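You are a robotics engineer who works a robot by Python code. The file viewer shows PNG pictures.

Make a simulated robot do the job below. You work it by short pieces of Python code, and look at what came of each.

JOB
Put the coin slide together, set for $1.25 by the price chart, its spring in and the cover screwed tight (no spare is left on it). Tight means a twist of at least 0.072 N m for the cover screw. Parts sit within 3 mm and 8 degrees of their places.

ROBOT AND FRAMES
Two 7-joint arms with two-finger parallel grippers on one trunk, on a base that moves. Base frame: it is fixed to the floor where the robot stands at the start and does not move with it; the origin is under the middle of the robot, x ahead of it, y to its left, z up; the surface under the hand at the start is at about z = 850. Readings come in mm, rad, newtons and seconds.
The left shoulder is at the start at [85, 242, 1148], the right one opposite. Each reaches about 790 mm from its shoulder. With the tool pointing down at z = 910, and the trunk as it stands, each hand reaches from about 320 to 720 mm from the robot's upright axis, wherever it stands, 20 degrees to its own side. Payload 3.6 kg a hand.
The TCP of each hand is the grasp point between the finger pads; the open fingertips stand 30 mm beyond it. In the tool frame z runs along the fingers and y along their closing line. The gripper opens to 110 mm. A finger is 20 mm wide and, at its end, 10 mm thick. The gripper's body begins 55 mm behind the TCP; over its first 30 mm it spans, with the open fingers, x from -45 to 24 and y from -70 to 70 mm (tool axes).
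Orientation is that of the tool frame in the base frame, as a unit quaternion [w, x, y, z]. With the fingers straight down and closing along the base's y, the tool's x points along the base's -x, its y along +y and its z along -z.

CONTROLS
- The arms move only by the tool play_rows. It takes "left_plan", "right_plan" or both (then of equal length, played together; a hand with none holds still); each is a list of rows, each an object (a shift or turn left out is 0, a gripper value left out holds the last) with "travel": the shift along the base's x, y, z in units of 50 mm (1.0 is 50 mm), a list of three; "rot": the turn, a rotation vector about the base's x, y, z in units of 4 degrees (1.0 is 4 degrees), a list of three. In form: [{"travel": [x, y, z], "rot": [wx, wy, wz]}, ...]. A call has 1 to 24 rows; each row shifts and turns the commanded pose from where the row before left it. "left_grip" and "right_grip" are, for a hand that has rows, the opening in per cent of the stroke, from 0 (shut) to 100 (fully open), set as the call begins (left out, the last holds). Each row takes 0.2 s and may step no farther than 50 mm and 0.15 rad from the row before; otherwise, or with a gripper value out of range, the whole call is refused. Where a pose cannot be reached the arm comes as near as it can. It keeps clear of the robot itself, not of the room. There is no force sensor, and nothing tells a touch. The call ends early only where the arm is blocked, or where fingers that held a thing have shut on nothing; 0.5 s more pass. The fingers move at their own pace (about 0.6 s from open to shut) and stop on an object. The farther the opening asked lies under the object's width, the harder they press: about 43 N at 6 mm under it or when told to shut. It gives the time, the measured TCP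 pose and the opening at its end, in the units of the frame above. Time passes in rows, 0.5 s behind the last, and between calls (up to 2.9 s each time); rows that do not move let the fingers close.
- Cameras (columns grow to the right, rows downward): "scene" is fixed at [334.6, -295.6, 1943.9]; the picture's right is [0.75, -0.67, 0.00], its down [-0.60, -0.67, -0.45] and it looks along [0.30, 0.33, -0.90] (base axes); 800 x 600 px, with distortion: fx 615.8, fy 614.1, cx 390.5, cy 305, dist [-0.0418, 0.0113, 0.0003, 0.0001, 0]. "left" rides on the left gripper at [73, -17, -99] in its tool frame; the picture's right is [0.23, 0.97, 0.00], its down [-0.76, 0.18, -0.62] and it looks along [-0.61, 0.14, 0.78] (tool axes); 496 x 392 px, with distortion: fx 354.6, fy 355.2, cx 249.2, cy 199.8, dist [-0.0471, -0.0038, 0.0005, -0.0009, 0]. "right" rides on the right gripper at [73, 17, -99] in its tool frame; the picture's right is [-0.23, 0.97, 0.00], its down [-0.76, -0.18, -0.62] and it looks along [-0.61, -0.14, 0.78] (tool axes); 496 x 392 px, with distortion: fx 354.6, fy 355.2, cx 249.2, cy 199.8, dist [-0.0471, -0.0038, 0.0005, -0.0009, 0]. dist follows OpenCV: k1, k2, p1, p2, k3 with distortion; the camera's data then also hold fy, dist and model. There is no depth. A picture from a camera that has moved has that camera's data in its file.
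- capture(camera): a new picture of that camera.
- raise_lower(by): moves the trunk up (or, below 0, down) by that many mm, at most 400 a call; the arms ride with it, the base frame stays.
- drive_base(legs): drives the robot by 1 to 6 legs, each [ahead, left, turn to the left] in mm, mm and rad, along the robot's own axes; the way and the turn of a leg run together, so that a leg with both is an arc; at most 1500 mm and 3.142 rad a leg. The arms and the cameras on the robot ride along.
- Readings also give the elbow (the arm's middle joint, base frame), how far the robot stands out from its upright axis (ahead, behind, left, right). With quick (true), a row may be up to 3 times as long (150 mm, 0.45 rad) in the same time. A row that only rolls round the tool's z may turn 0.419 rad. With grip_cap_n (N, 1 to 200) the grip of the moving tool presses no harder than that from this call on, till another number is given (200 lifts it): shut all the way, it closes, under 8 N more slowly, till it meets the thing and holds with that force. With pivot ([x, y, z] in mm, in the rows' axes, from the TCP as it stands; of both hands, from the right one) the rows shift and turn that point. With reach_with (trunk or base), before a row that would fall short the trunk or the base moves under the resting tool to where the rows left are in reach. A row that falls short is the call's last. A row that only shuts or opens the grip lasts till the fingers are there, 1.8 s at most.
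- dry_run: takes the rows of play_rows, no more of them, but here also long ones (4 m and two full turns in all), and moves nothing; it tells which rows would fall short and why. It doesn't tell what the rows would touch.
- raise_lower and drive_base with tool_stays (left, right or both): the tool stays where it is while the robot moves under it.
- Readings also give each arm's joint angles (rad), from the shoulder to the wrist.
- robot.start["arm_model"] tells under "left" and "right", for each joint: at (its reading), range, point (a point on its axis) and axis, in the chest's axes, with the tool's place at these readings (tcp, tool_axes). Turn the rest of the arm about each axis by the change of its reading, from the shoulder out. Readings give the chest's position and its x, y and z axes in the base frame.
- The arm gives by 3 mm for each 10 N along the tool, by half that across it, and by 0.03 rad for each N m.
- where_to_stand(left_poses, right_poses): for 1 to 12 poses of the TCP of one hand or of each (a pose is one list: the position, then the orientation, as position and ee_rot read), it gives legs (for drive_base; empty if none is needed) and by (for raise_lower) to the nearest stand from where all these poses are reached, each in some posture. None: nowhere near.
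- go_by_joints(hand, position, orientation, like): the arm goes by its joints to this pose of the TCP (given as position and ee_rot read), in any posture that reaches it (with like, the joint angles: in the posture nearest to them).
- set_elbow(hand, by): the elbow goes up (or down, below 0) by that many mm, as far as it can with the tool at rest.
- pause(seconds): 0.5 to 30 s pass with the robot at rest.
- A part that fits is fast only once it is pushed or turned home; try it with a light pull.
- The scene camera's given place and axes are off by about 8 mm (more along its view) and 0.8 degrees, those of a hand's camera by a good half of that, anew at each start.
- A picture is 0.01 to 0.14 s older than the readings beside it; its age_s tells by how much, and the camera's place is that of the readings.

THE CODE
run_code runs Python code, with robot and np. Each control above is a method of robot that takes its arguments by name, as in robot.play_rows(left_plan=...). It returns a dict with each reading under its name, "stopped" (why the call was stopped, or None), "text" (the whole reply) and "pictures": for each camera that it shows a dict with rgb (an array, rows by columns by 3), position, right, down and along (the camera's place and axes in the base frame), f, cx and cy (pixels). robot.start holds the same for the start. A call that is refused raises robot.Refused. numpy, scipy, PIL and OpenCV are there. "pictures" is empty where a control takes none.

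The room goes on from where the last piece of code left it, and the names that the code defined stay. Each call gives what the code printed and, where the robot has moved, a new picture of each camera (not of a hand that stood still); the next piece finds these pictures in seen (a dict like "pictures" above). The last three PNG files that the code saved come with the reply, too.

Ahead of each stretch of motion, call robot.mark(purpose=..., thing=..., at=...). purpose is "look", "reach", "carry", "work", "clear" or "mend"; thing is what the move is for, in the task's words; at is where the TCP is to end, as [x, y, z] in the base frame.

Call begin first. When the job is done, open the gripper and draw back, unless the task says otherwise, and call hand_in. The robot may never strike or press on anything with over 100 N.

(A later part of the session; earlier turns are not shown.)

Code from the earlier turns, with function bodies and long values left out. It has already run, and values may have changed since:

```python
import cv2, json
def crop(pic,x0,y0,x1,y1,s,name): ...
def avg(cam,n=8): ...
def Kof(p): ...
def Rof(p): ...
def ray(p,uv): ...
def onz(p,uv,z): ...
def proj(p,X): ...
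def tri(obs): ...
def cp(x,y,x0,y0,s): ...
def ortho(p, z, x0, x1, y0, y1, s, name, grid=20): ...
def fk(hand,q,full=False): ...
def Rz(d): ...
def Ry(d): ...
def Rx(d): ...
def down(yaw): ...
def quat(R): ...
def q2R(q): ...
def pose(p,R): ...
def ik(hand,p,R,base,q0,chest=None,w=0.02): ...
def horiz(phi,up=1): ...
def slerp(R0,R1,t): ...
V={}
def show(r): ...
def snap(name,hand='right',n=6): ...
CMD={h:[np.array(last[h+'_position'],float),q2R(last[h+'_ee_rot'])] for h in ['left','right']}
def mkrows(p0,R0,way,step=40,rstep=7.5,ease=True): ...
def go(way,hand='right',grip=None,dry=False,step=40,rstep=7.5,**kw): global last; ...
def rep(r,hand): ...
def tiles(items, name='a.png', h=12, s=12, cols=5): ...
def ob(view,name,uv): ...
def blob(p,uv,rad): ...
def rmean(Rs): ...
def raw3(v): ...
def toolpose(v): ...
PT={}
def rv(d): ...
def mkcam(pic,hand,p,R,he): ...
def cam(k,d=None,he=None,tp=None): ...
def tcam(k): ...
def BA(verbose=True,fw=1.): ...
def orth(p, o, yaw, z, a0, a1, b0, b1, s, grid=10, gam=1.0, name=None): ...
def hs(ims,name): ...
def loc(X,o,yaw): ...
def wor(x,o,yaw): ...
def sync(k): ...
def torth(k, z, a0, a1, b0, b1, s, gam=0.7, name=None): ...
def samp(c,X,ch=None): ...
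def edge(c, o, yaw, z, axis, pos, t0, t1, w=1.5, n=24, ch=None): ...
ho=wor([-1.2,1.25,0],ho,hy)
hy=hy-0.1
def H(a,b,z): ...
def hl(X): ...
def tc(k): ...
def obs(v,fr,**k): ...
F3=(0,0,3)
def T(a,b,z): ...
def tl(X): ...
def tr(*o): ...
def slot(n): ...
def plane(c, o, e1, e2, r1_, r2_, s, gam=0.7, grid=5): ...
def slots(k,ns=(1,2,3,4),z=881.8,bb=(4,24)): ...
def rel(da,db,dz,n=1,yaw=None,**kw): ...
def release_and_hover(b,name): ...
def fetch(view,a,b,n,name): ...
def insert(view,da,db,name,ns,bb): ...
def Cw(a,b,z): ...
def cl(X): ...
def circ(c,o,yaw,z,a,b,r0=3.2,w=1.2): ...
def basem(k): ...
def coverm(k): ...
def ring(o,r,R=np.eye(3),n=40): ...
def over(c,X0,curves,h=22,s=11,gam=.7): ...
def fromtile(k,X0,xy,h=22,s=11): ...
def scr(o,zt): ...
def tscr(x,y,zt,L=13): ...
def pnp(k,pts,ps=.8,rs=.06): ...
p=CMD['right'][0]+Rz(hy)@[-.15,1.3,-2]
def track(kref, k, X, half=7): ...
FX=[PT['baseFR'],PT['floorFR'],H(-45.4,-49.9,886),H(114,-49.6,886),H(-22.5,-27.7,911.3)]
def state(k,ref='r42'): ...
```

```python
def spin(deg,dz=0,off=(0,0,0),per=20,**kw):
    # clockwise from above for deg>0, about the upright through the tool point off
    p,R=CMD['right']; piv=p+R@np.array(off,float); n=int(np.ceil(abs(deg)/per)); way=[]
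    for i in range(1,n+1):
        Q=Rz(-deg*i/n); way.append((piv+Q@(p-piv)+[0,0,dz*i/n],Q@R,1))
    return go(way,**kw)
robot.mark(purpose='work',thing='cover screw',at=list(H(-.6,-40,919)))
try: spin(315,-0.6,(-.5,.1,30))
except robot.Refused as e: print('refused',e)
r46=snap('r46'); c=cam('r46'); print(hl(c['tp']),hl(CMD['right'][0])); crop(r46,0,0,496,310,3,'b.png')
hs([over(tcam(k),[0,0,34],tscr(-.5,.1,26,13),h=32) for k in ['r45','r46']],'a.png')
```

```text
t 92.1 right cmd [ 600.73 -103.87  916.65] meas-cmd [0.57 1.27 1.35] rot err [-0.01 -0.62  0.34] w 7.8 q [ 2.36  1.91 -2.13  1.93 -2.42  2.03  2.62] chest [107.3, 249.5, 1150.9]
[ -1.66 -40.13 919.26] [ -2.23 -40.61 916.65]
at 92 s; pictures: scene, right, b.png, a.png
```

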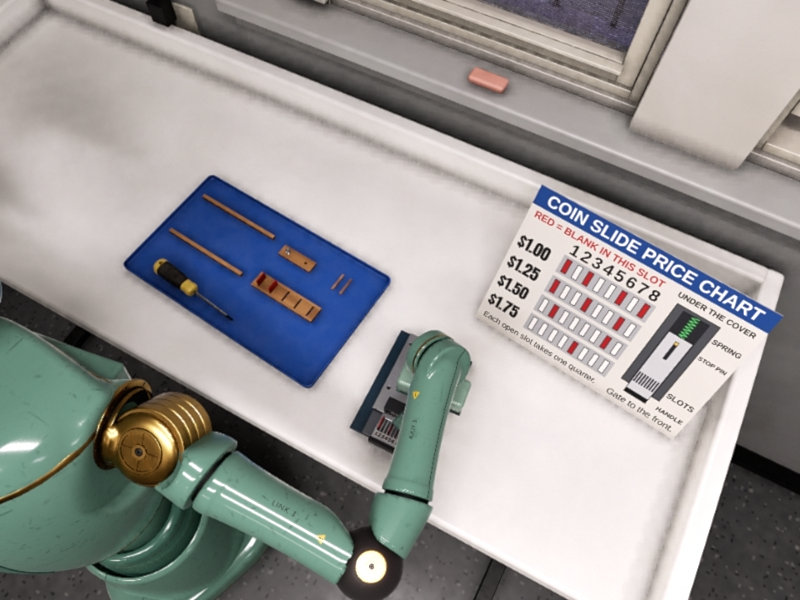

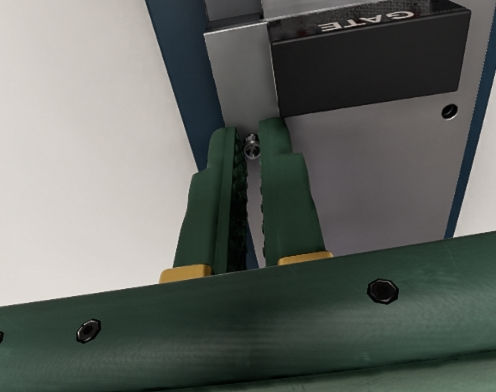

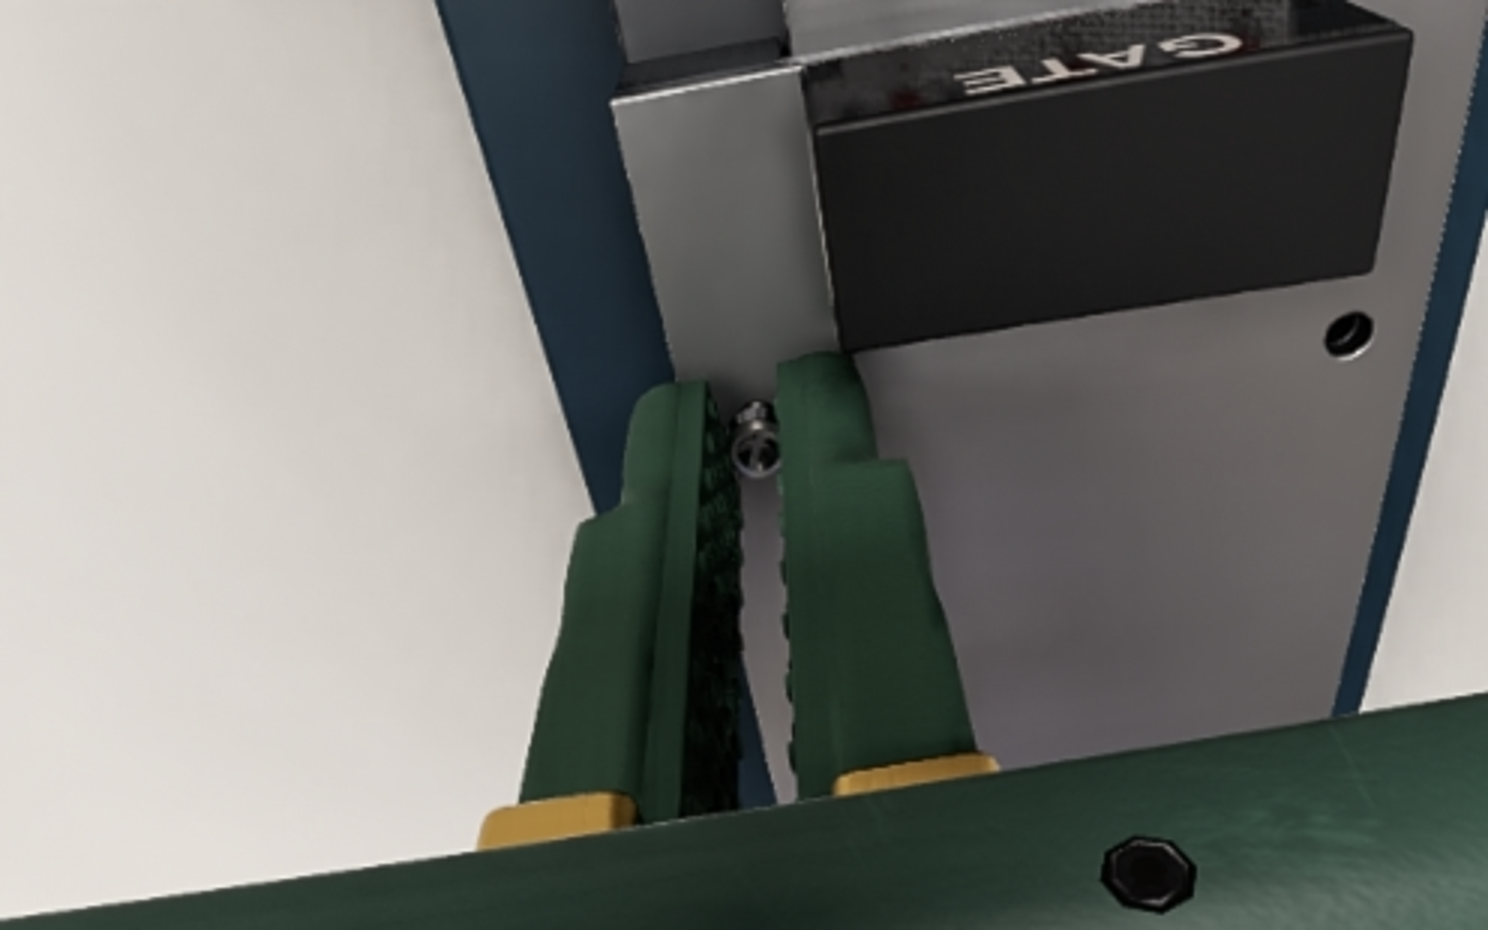

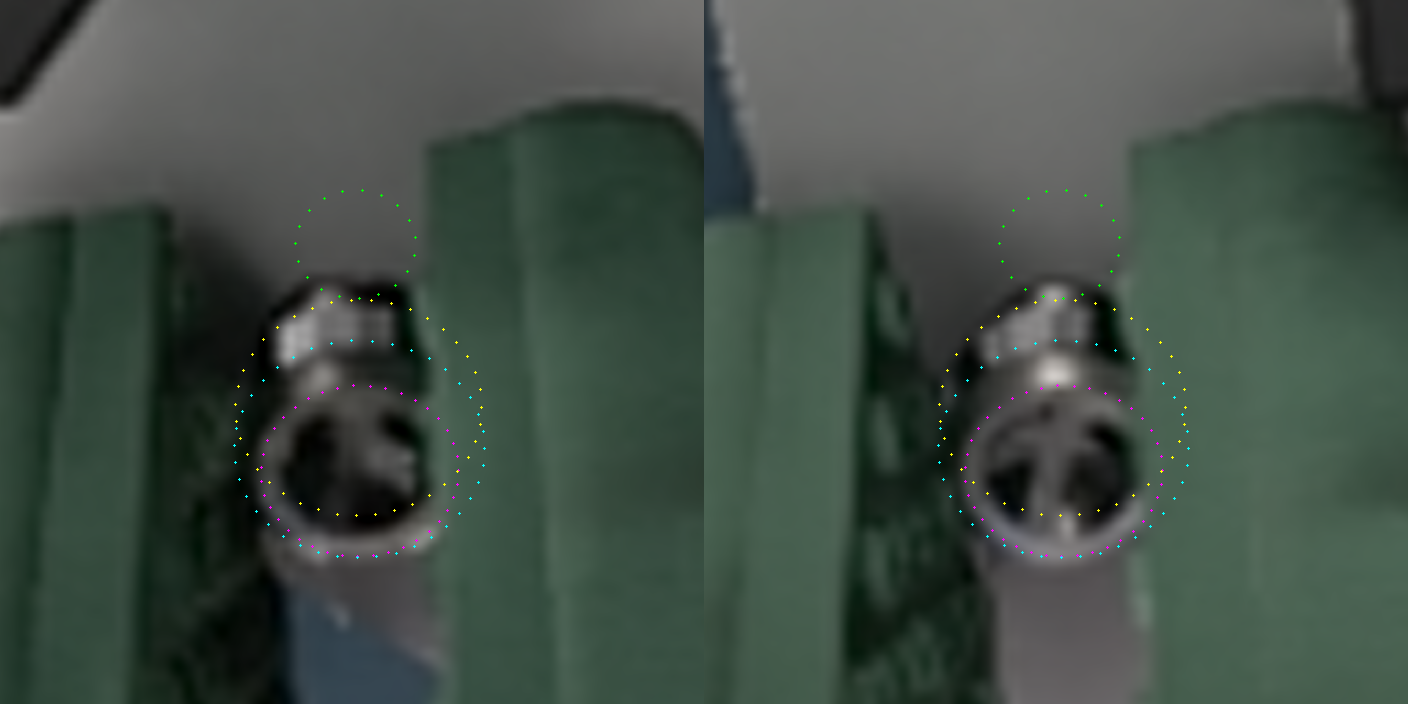

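```python
pnp('r46',[(H(-45.4,-49.9,886),cp(612,103,*F3)),(H(-.9,40.1,886),cp(1349,335,*F3)),(H(-45.3,27.8,911.3),cp(1413,32,*F3)),(H(-22.6,27.8,911.3),cp(1374,271,*F3)),(H(-45.2,-27.6,911.3),cp(813,128,*F3))])
print(hl(cam('r46')['tp']))
rel(0,0,4.5,1)
r47=snap('r47'); FX2=[H(-45.4,-49.9,886),H(-.9,40.1,886),H(-45.3,27.8,911.3),H(-22.6,27.8,911.3)]
pnp('r47',track('r46','r47',FX2,5)); print(hl(cam('r47')['tp']),hl(CMD['right'][0]))
hs([over(tcam(k),[0,0,34],tscr(-.5,.1,26,13),h=32) for k in ['r46','r47']],'a.png')
```

```text
pnp [ 0.33 -0.07  0.34 -0.03  0.01  0.06] [-0.52  0.03  0.37 -0.13  0.19  0.05 -0.4  -1.22  0.27  1.14]
[ -1.38 -40.32 919.61]
t 92.6 right cmd [ 600.73 -103.87  921.15] meas-cmd [ 0.67  1.27 -3.15] rot err [-0.03 -0.5   0.34] w 7.8 q [ 2.35  1.91 -2.12  1.93 -2.42  2.03  2.62] chest [109.6, 248.5, 1150.9]
pnp [ 0.28 -0.38  0.56  0.02 -0.01 -0.02] [ 0.2  -0.22  0.02  0.43 -0.19 -0.77 -0.02  0.76]
[ -1.18 -40.27 919.53] [ -2.23 -40.61 921.15]
at 93 s; pictures: scene, a.png
```

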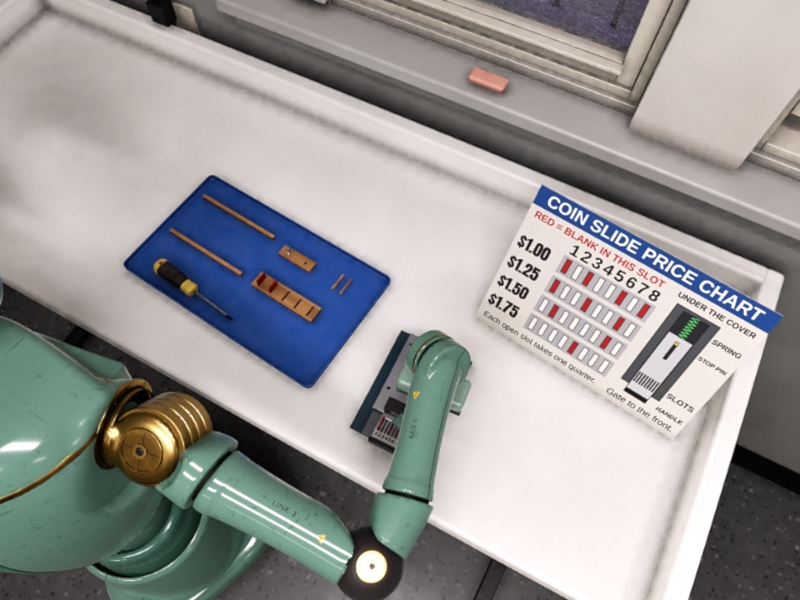

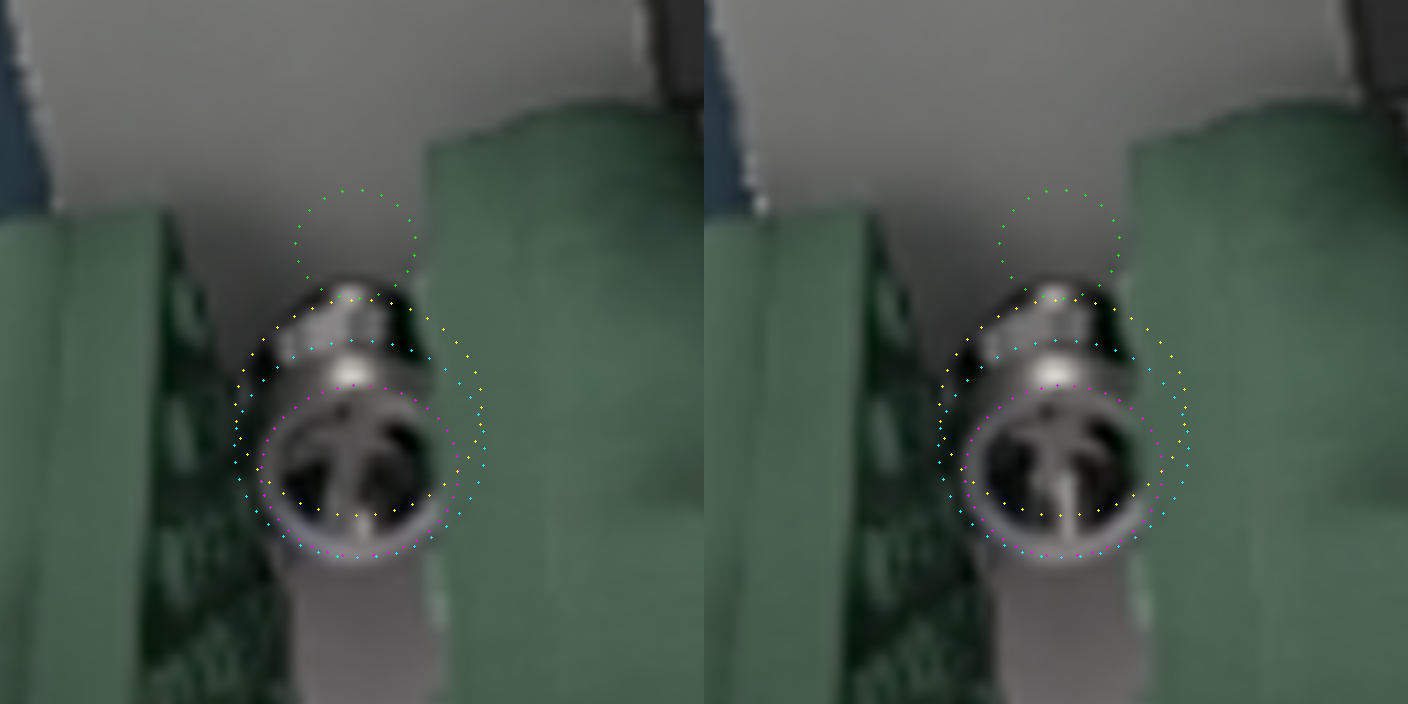

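```python
def unwind(deg,dp,grip=14,per=22.5):
    p,R=CMD['right']; n=int(np.ceil(deg/per)); dp=Rz(hy)@np.array(dp,float)
    way=[(p+dp,R,1)]+[(p+dp,Rz(deg*i/n)@R,1) for i in range(1,n+1)]
    go([(p+[0,0,dp[2]],R,1)],grip=grip)
    snap('open%d'%len(V)); k=list(V)[-1]
    go(way[1:]); return k
k0=unwind(315,[0.5,0.35,-2.1])
r48=snap('r48'); state('r48')
def heads(ks,zt=26,name='a.png'): hs([torth(k,zt,-8,8,-8,8,30) for k in ks],name)
hs([over(tcam(k),[0,0,30],tscr(0,0,26,3),h=32) for k in [k0,'r48']],'b.png'); heads(['r40',k0,'r48'])
```

```text
t 93.2 right cmd [ 600.73 -103.87  919.05] meas-cmd [-0.33  0.17  0.85] rot err [-0.03 -0.5   0.34] w 13.8 q [ 2.35  1.91 -2.12  1.93 -2.42  2.03  2.62] chest [107.1, 248.7, 1151.1]
t 96.5 right cmd [ 601.06 -103.35  919.05] meas-cmd [0.64 0.65 1.35] rot err [ 0.04 -0.26  0.46] w 13.8 q [ 1.66  1.84 -1.62  1.93 -2.11  1.71 -2.7 ] chest [106.9, 248.8, 1151.3]
pnp [ 0.24  0.25 -0.33  0.03 -0.   -0.02] [ 0.3  -0.48 -0.21  0.15 -0.01  0.16]
r48 tool [ -0.94 -39.32 920.2 ] cmd [ -1.73 -40.26 919.05]
at 96 s; pictures: scene, right, b.png, a.png
```

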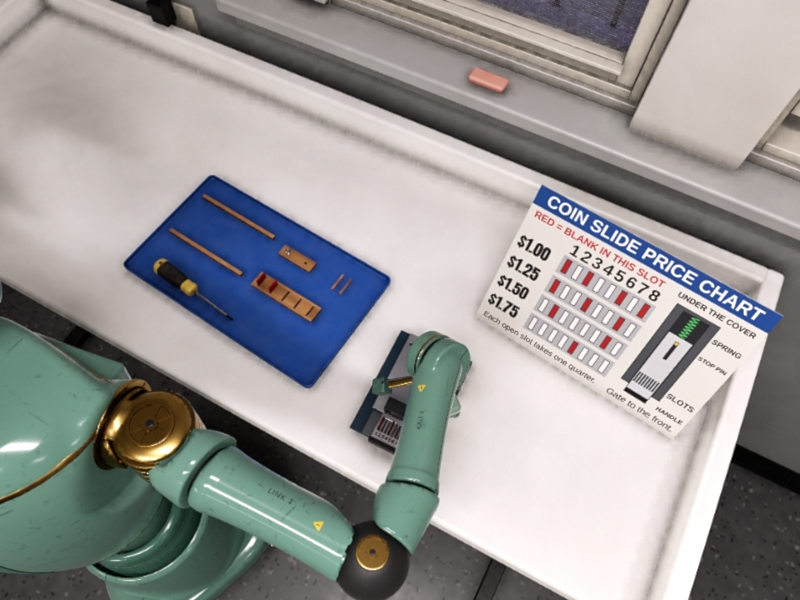

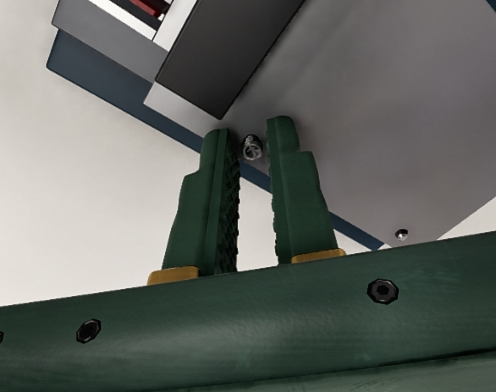

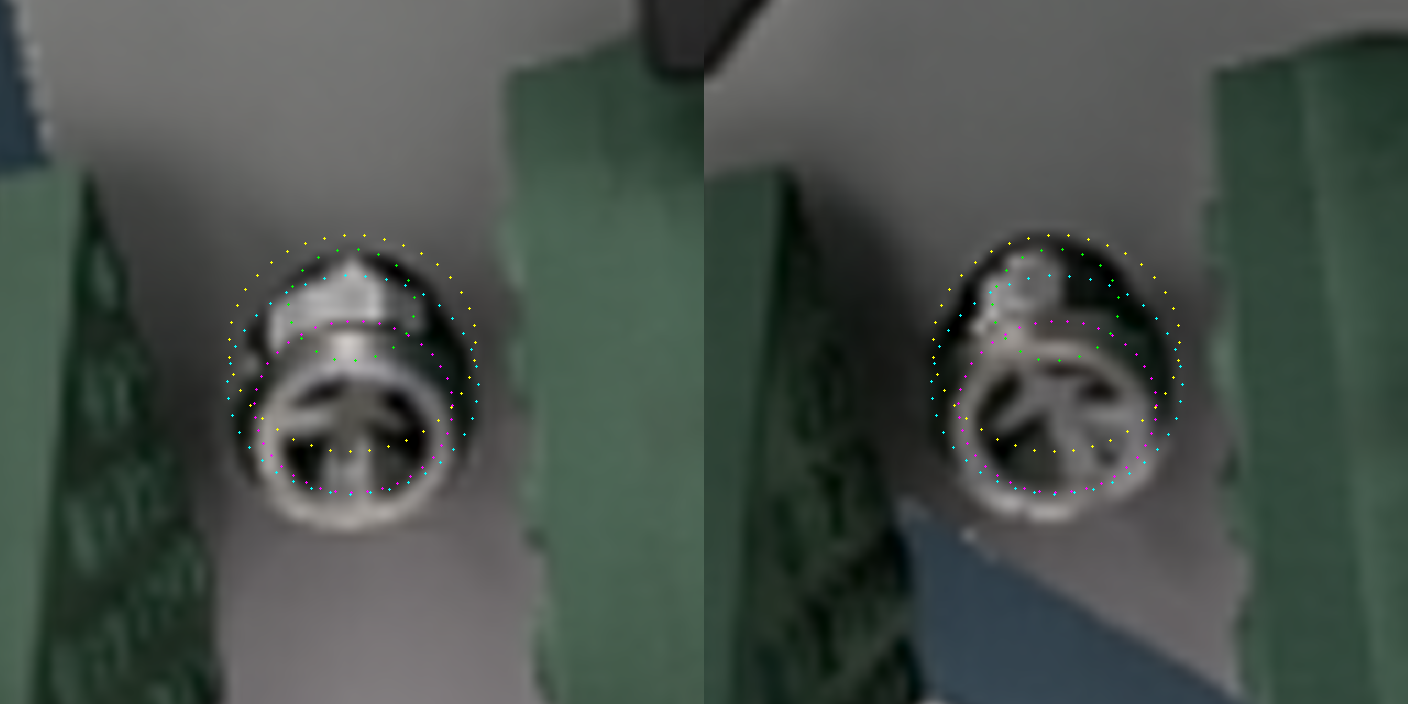

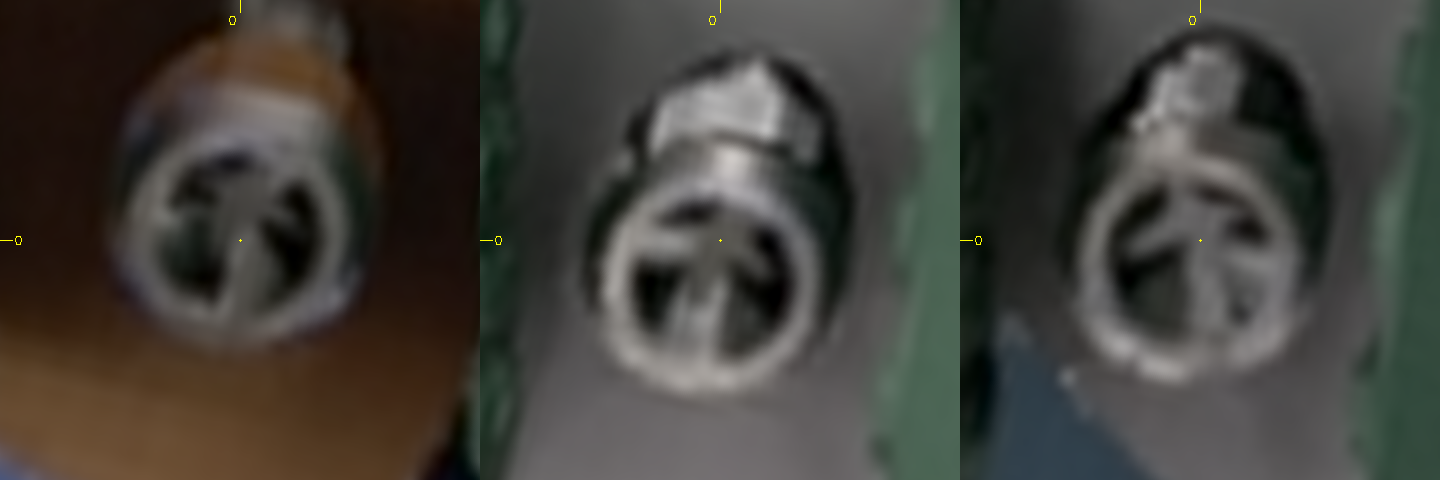

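```python
def stroke(name,deg=315,cap=15,pre=None,dz=None):
    p,R=CMD['right']
    go([(p if pre is None else pre,None,1)],grip=0,grip_cap_n=cap); snap(name+'c')
    spin(deg,-0.8*deg/360 if dz is None else dz,per=21); snap(name+'e')
stroke('s2',pre=H(-.85,-41.1,918.8))
pnp('s2e',track('r46','s2e',FX2,5)); print(hl(cam('s2e')['tp']),hl(CMD['right'][0]))
k1=unwind(315,[0,0,0]); snap('r49'); state('r49')
heads(['s2c','s2e',k1]); heads(['r48','r49'],name='b.png')
```

```text
t 97.7 right cmd [ 602.19 -103.8   918.8 ] meas-cmd [1.11 0.7  1.2 ] rot err [-0.17 -0.1   0.13] w 8.2 q [ 1.66  1.83 -1.62  1.93 -2.11  1.71 -2.7 ] chest [106.8, 248.7, 1151.3]
t 101.2 right cmd [ 602.19 -103.8   918.1 ] meas-cmd [0.51 0.6  1.1 ] rot err [ 0.06  0.11 -0.35] w 8.1 q [ 2.32  1.89 -2.1   1.92 -2.38  2.01  2.64] chest [107.0, 248.7, 1151.2]
pnp [-0.15 -0.92 -0.11  0.   -0.03  0.03] [ 0.22  0.5  -0.22  0.5  -0.08 -4.35  0.03  0.15]
[ -1.03 -40.6  919.43] [ -0.85 -41.1  918.1 ]
t 102.0 right cmd [ 602.19 -103.8   918.1 ] meas-cmd [0.61 1.   3.  ] rot err [-0.22 -0.19  0.23] w 13.8 q [ 2.31  1.89 -2.1   1.93 -2.39  2.01  2.64] chest [106.9, 248.8, 1151.2]
t 105.4 right cmd [ 602.19 -103.8   918.1 ] meas-cmd [-0.99  0.7   2.2 ] rot err [-0.08 -0.24  0.58] w 13.8 q [ 1.65  1.84 -1.61  1.93 -2.11  1.71 -2.71] chest [107.0, 248.9, 1150.6]
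pnp [ 0.61  0.41 -0.76  0.02 -0.01 -0.01] [ 0.34 -0.25 -0.2   0.24 -0.01 -0.03]
r49 tool [ -0.17 -40.11 920.34] cmd [ -0.85 -41.1  918.1 ]
at 105 s; pictures: scene, a.png, b.png
```

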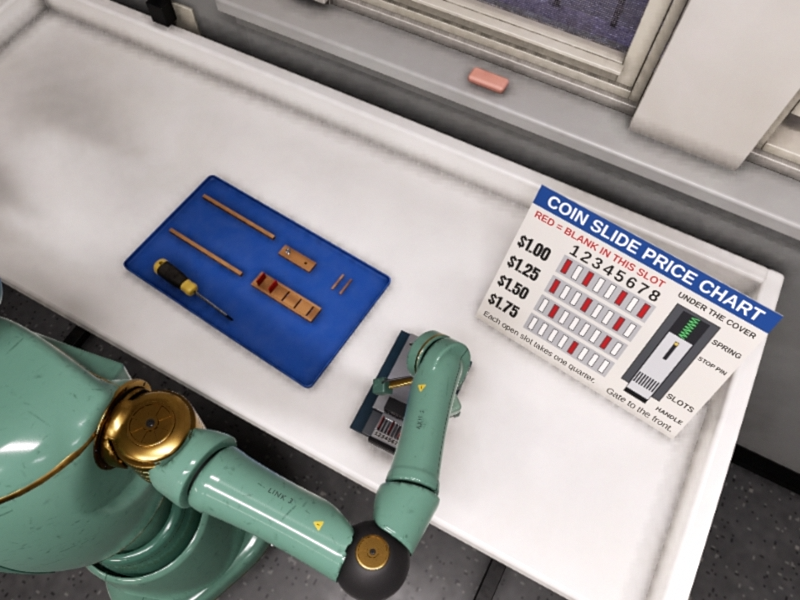

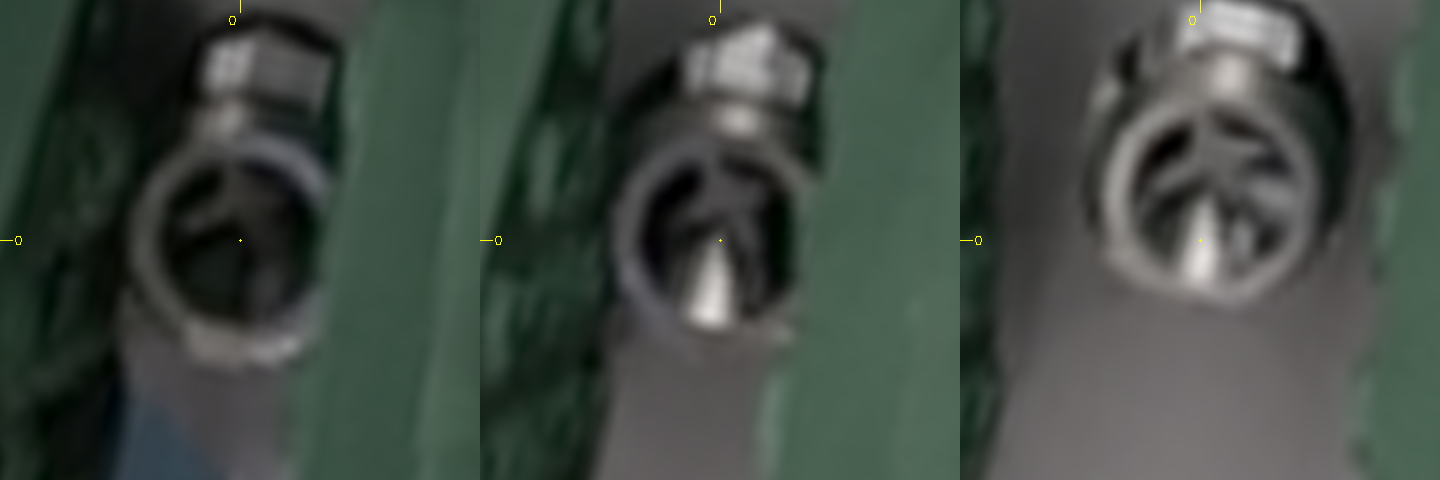

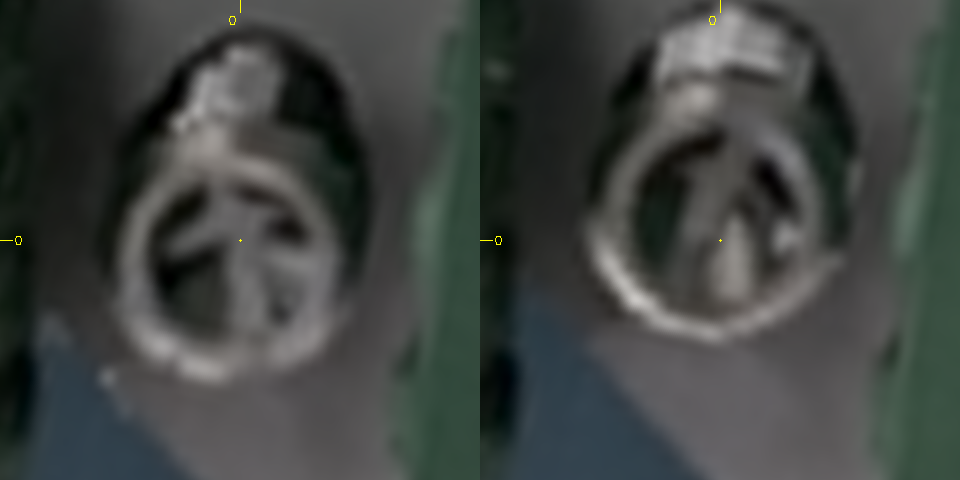

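```python
stroke('s3',pre=CMD['right'][0]+[0,0,-1.2],cap=10)
pnp('s3e',track('r46','s3e',FX2,5)); print(hl(cam('s3e')['tp']),hl(CMD['right'][0]))
heads(['r49','s3c','s3e'])
hs([over(tcam(k),[0,0,30],tscr(0,0,26,3),h=32) for k in ['s3c','s3e']],'b.png')
```

```text
t 106.1 right cmd [ 602.19 -103.8   916.9 ] meas-cmd [-0.99  0.2   0.8 ] rot err [-0.15  0.01  0.01] w 8.0 q [ 1.65  1.83 -1.62  1.93 -2.11  1.71 -2.7 ] chest [106.8, 248.9, 1150.7]
t 109.6 right cmd [ 602.19 -103.8   916.2 ] meas-cmd [-0.99  0.    1.1 ] rot err [ 0.23 -0.09 -0.24] w 8.5 q [ 2.33  1.89 -2.11  1.92 -2.39  2.01  2.64] chest [106.7, 248.7, 1151.1]
pnp [-0.27 -0.22  0.34  0.   -0.03  0.03] [ 0.2   0.53 -0.24  0.44  0.03 -3.18 -0.02  0.17]
[ -1.18 -40.6  918.77] [ -0.85 -41.1  916.2 ]
at 110 s; pictures: scene, right, a.png, b.png
```

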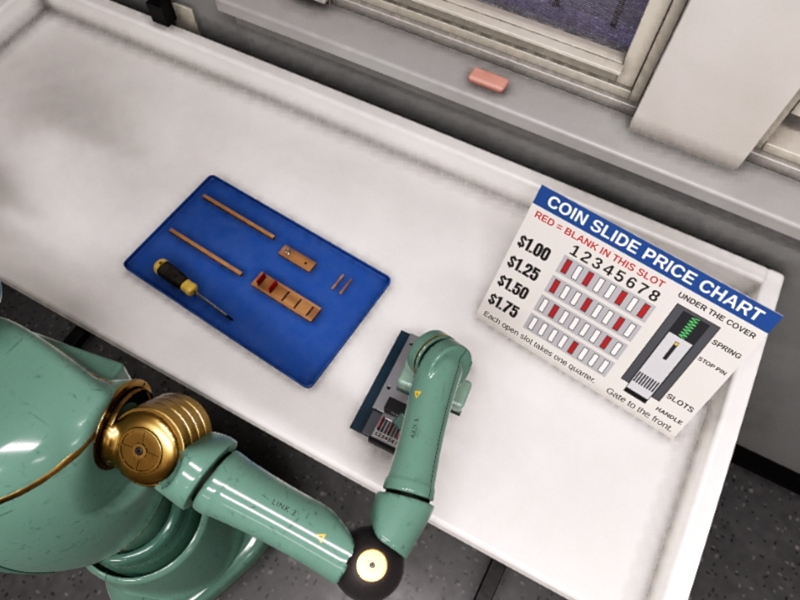

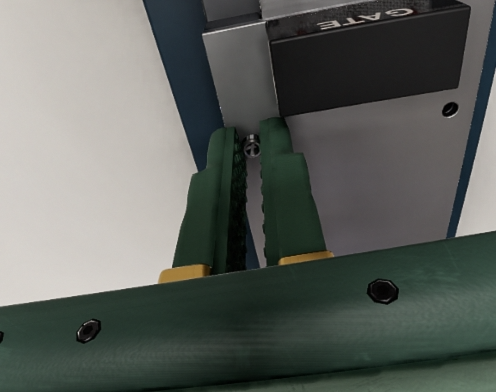

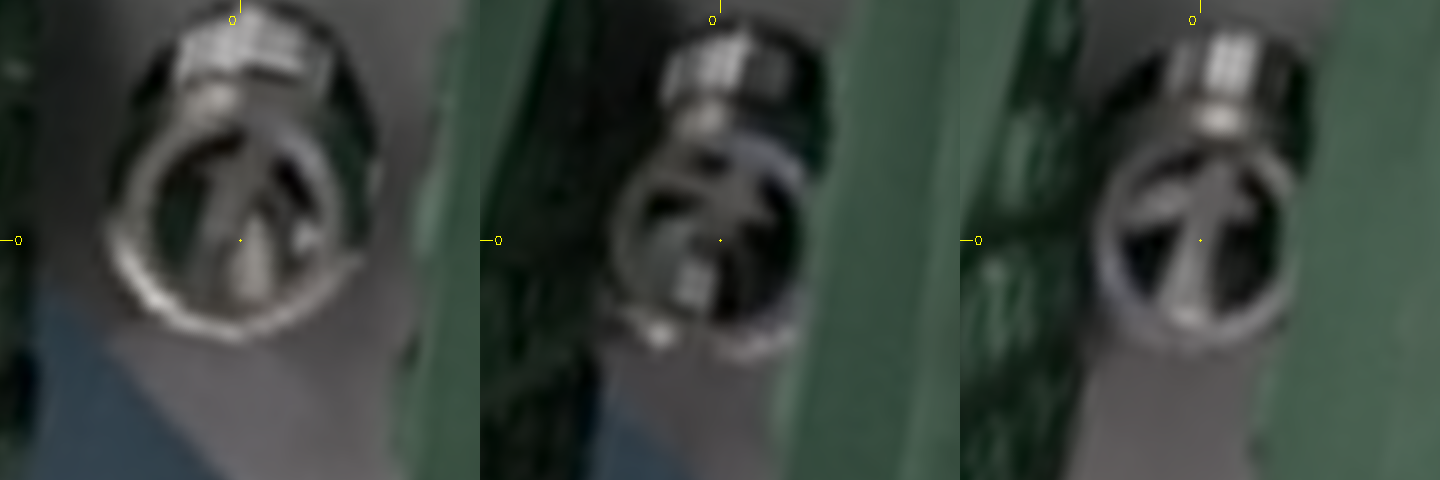

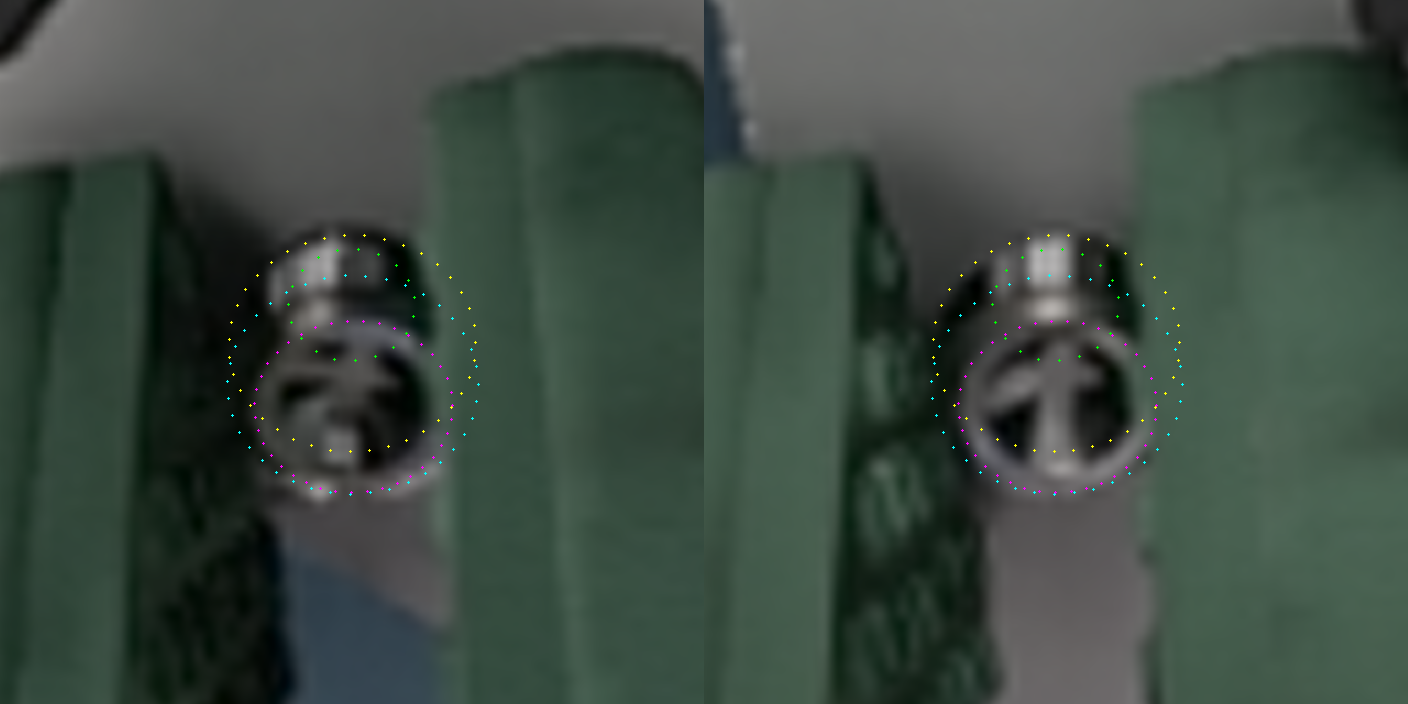

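```python
k2=unwind(157.5,[0,0,0]); snap('r50'); spin(-157.5,per=22.5); snap('r51'); state('r51')
pnp(k2,track('r46',k2,FX2,5))
crop(V['r50']['pic'],0,0,496,310,3,'b.png')
hs([orth(cam(k),ho,hy,892,-8,8,-48,-32,30,grid=2,gam=.7) for k in [k2,'r50','r51']],'a.png')
```

```text
t 110.3 right cmd [ 602.19 -103.8   916.2 ] meas-cmd [2.61 0.7  3.3 ] rot err [ 0.25 -0.21  0.23] w 14.6 q [ 2.33  1.89 -2.11  1.92 -2.39  2.01  2.63] chest [106.9, 248.8, 1151.1]
t 112.4 right cmd [ 602.19 -103.8   916.2 ] meas-cmd [2.21 0.9  3.1 ] rot err [-0.14  0.31  0.18] w 14.6 q [ 1.91  1.84 -1.81  1.93 -2.22  1.82  0.  ] chest [107.4, 248.8, 1150.4]
t 114.2 right cmd [ 602.19 -103.8   916.2 ] meas-cmd [2.31 1.2  3.1 ] rot err [-0.08 -0.24  0.46] w 14.6 q [ 1.66  1.83 -1.62  1.93 -2.12  1.71 -2.71] chest [107.1, 248.7, 1150.8]
pnp [-1.16  0.12  0.25  0.02  0.01 -0.03] [ 0.02 -0.4  -0.09 -0.03  0.02  0.25]
r51 tool [ -0.26 -39.84 919.5 ] cmd [ -0.85 -41.1  916.2 ]
pnp [-1.3  -0.15  0.2   0.01 -0.01 -0.04] [ 0.38 -0.12 -0.52  0.76  0.44 -4.59 -0.45  0.63]
at 114 s; pictures: scene, right, b.png, a.png
```

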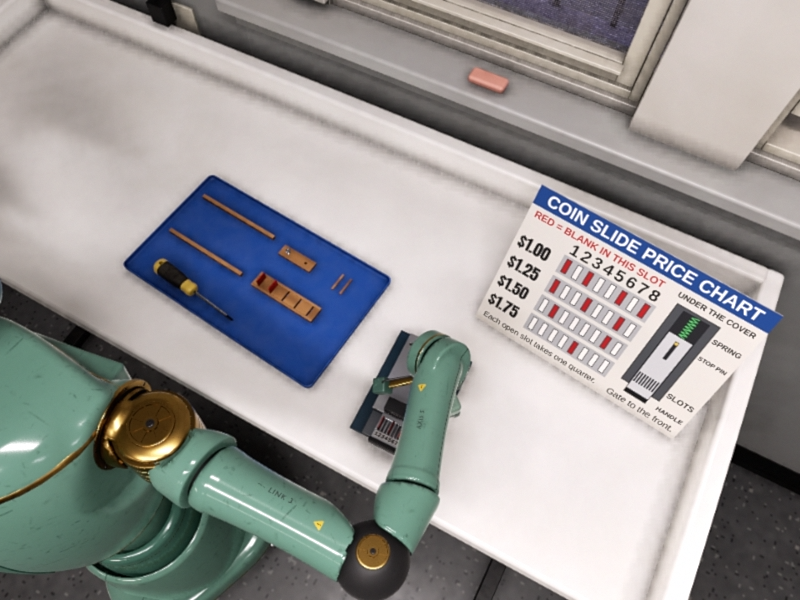

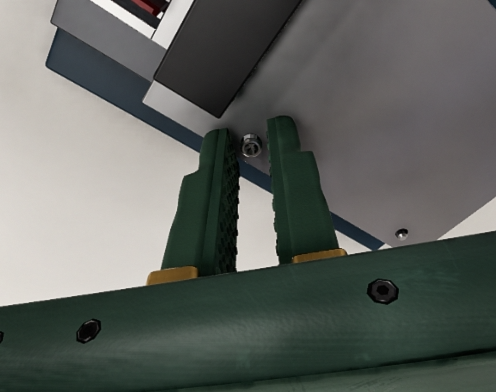

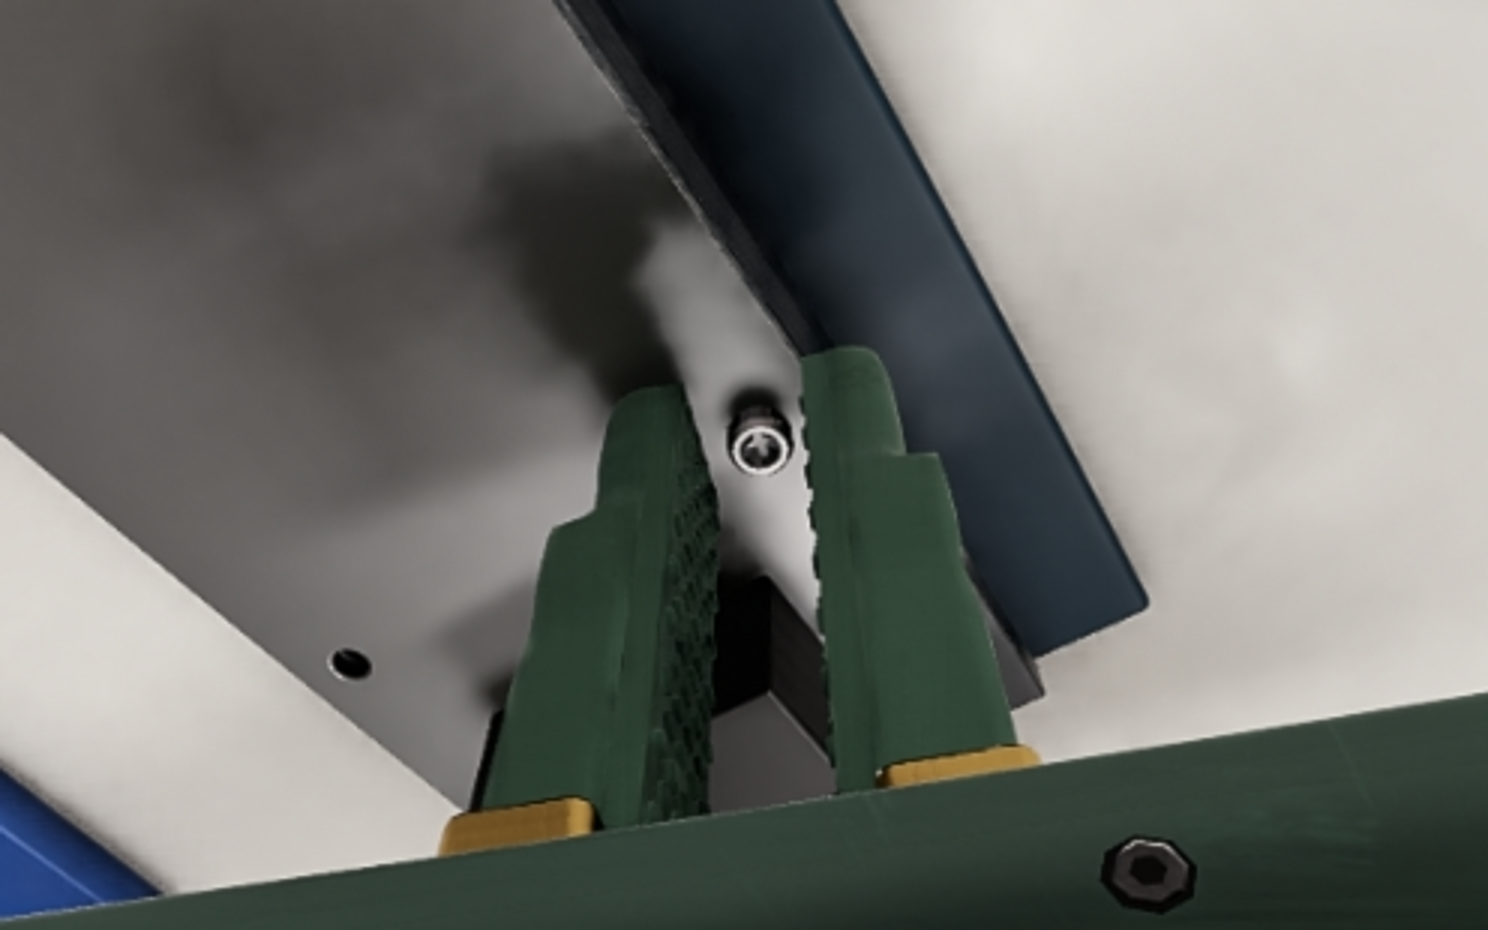

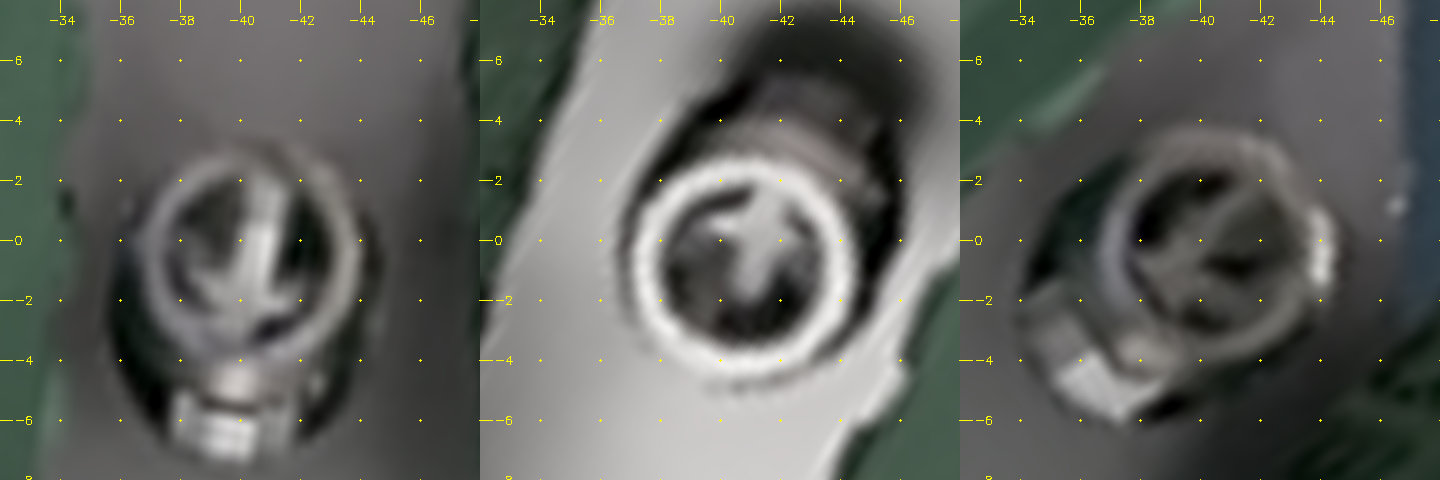

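```python
def headtop(k,b=-40.5,a=-.55,z=891.5):
    # height of the head's top from where its bright ring shows, the axis being known
    c=cam(k); best=None; th=np.linspace(0,2*np.pi,40,endpoint=False)
    for da in np.arange(-2.2,2.21,.1):
        for db in np.arange(-2.2,2.21,.1):
            L=np.array([np.c_[a+da+r*np.cos(th),b+db+r*np.sin(th),0*th+z] for r in(2.5,3.35,4.2)]).reshape(-1,3)
            best=(best or [])+[(da,db,L)] if False else best
    G=np.mgrid[-2.2:2.21:.1,-2.2:2.21:.1].reshape(2,-1).T
    L=np.stack([np.stack([a+G[:,:1]+r*np.cos(th),b+G[:,1:]+r*np.sin(th),np.full((len(G),40),z)],-1) for r in(2.5,3.35,4.25)])
    I=np.sqrt(samp(c,wor(L.reshape(-1,3),ho,hy).reshape(L.shape)).clip(0)); sc=np.clip(2*I[1]-I[0]-I[2],-3,4).mean(1); d=G[sc.argmax()]
    cpos=hl(c['position']); u=np.array([a,b])-cpos[:2]; k_=np.linalg.norm(u)/(cpos[2]-z); u/=np.linalg.norm(u)
    print(k,'ring at',d+[a,b],'top z',round(z+d@u/k_,2)); return z+d@u/k_
for k in ['r48','r49',k2,'r50','r51']: headtop(k,z=892.5)
stroke('s4',pre=CMD['right'][0]+Rz(hy)@[-.1,-.4,-1.1],cap=15)
k3=unwind(315,[0,0,0]); snap('r52'); state('r52'); zt=headtop('r52')
d=np.array([-.4,-40.3,zt+26.3])-hl(cam('r52')['tp']); print(d)
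stroke('s5',pre=CMD['right'][0]+Rz(hy)@np.clip(d,-1.3,1.3),cap=15)
pnp('s5e',track('r46','s5e',FX2,5)); print(hl(cam('s5e')['tp']))
heads(['s4c','s4e',k3]); heads(['r52','s5c','s5e'],name='b.png')
```

```text
r48 ring at [  0.05 -40.8 ] top z 893.5
r49 ring at [  0.05 -40.7 ] top z 893.38
open62 ring at [ -1.15 -40.4 ] top z 891.47
r50 ring at [ -0.75 -41.  ] top z 892.36
r51 ring at [ -0.45 -40.1 ] top z 892.05
t 114.9 right cmd [ 602.24 -104.21  915.1 ] meas-cmd [ 0.26 -0.89  5.1 ] rot err [-0.15  0.01 -0.12] w 7.8 q [ 1.66  1.83 -1.62  1.92 -2.11  1.71 -2.7 ] chest [106.9, 248.7, 1150.8]
t 118.3 right cmd [ 602.24 -104.21  914.4 ] meas-cmd [-0.54  0.41  3.8 ] rot err [-0.16  0.06 -0.02] w 8.1 q [ 2.33  1.89 -2.12  1.92 -2.39  2.01  2.63] chest [108.1, 248.9, 1151.2]
t 118.9 right cmd [ 602.24 -104.21  914.4 ] meas-cmd [-0.04  0.51  3.3 ] rot err [-0.16  0.06 -0.02] w 14.2 q [ 2.33  1.89 -2.12  1.92 -2.39  2.01  2.64] chest [108.4, 249.0, 1151.2]
t 122.3 right cmd [ 602.24 -104.21  914.4 ] meas-cmd [0.76 0.81 4.2 ] rot err [ 0.08 -0.03  0.46] w 14.2 q [ 1.68  1.83 -1.65  1.92 -2.12  1.71 -2.71] chest [106.5, 249.4, 1152.2]
pnp [-0.45 -0.28 -0.75 -0.01 -0.01  0.02] [ 0.07  0.1   0.    0.26 -0.09 -0.35]
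r52 tool [ -0.48 -41.24 917.15] cmd [ -0.95 -41.5  914.4 ]
r52 ring at [ -0.45 -40.4 ] top z 891.47
[0.08 0.94 0.62]
t 123.0 right cmd [ 601.97 -103.32  915.02] meas-cmd [0.83 0.42 3.58] rot err [-0.15  0.01  0.13] w 8.7 q [ 1.68  1.83 -1.65  1.92 -2.12  1.71 -2.7 ] chest [106.8, 249.0, 1152.2]
t 126.6 right cmd [ 601.97 -103.32  914.32] meas-cmd [0.63 1.82 3.18] rot err [-0.13 -0.06 -0.02] w 7.7 q [ 2.29  1.88 -2.1   1.92 -2.37  1.99  2.66] chest [107.6, 249.0, 1151.5]
pnp [-0.59 -0.91  0.36  0.01 -0.02 -0.02] [ 0.26  0.06 -0.42  0.64  0.29 -4.12 -0.3   0.47]
[ -0.55 -40.43 917.65]
at 127 s; pictures: scene, right, a.png, b.png
```

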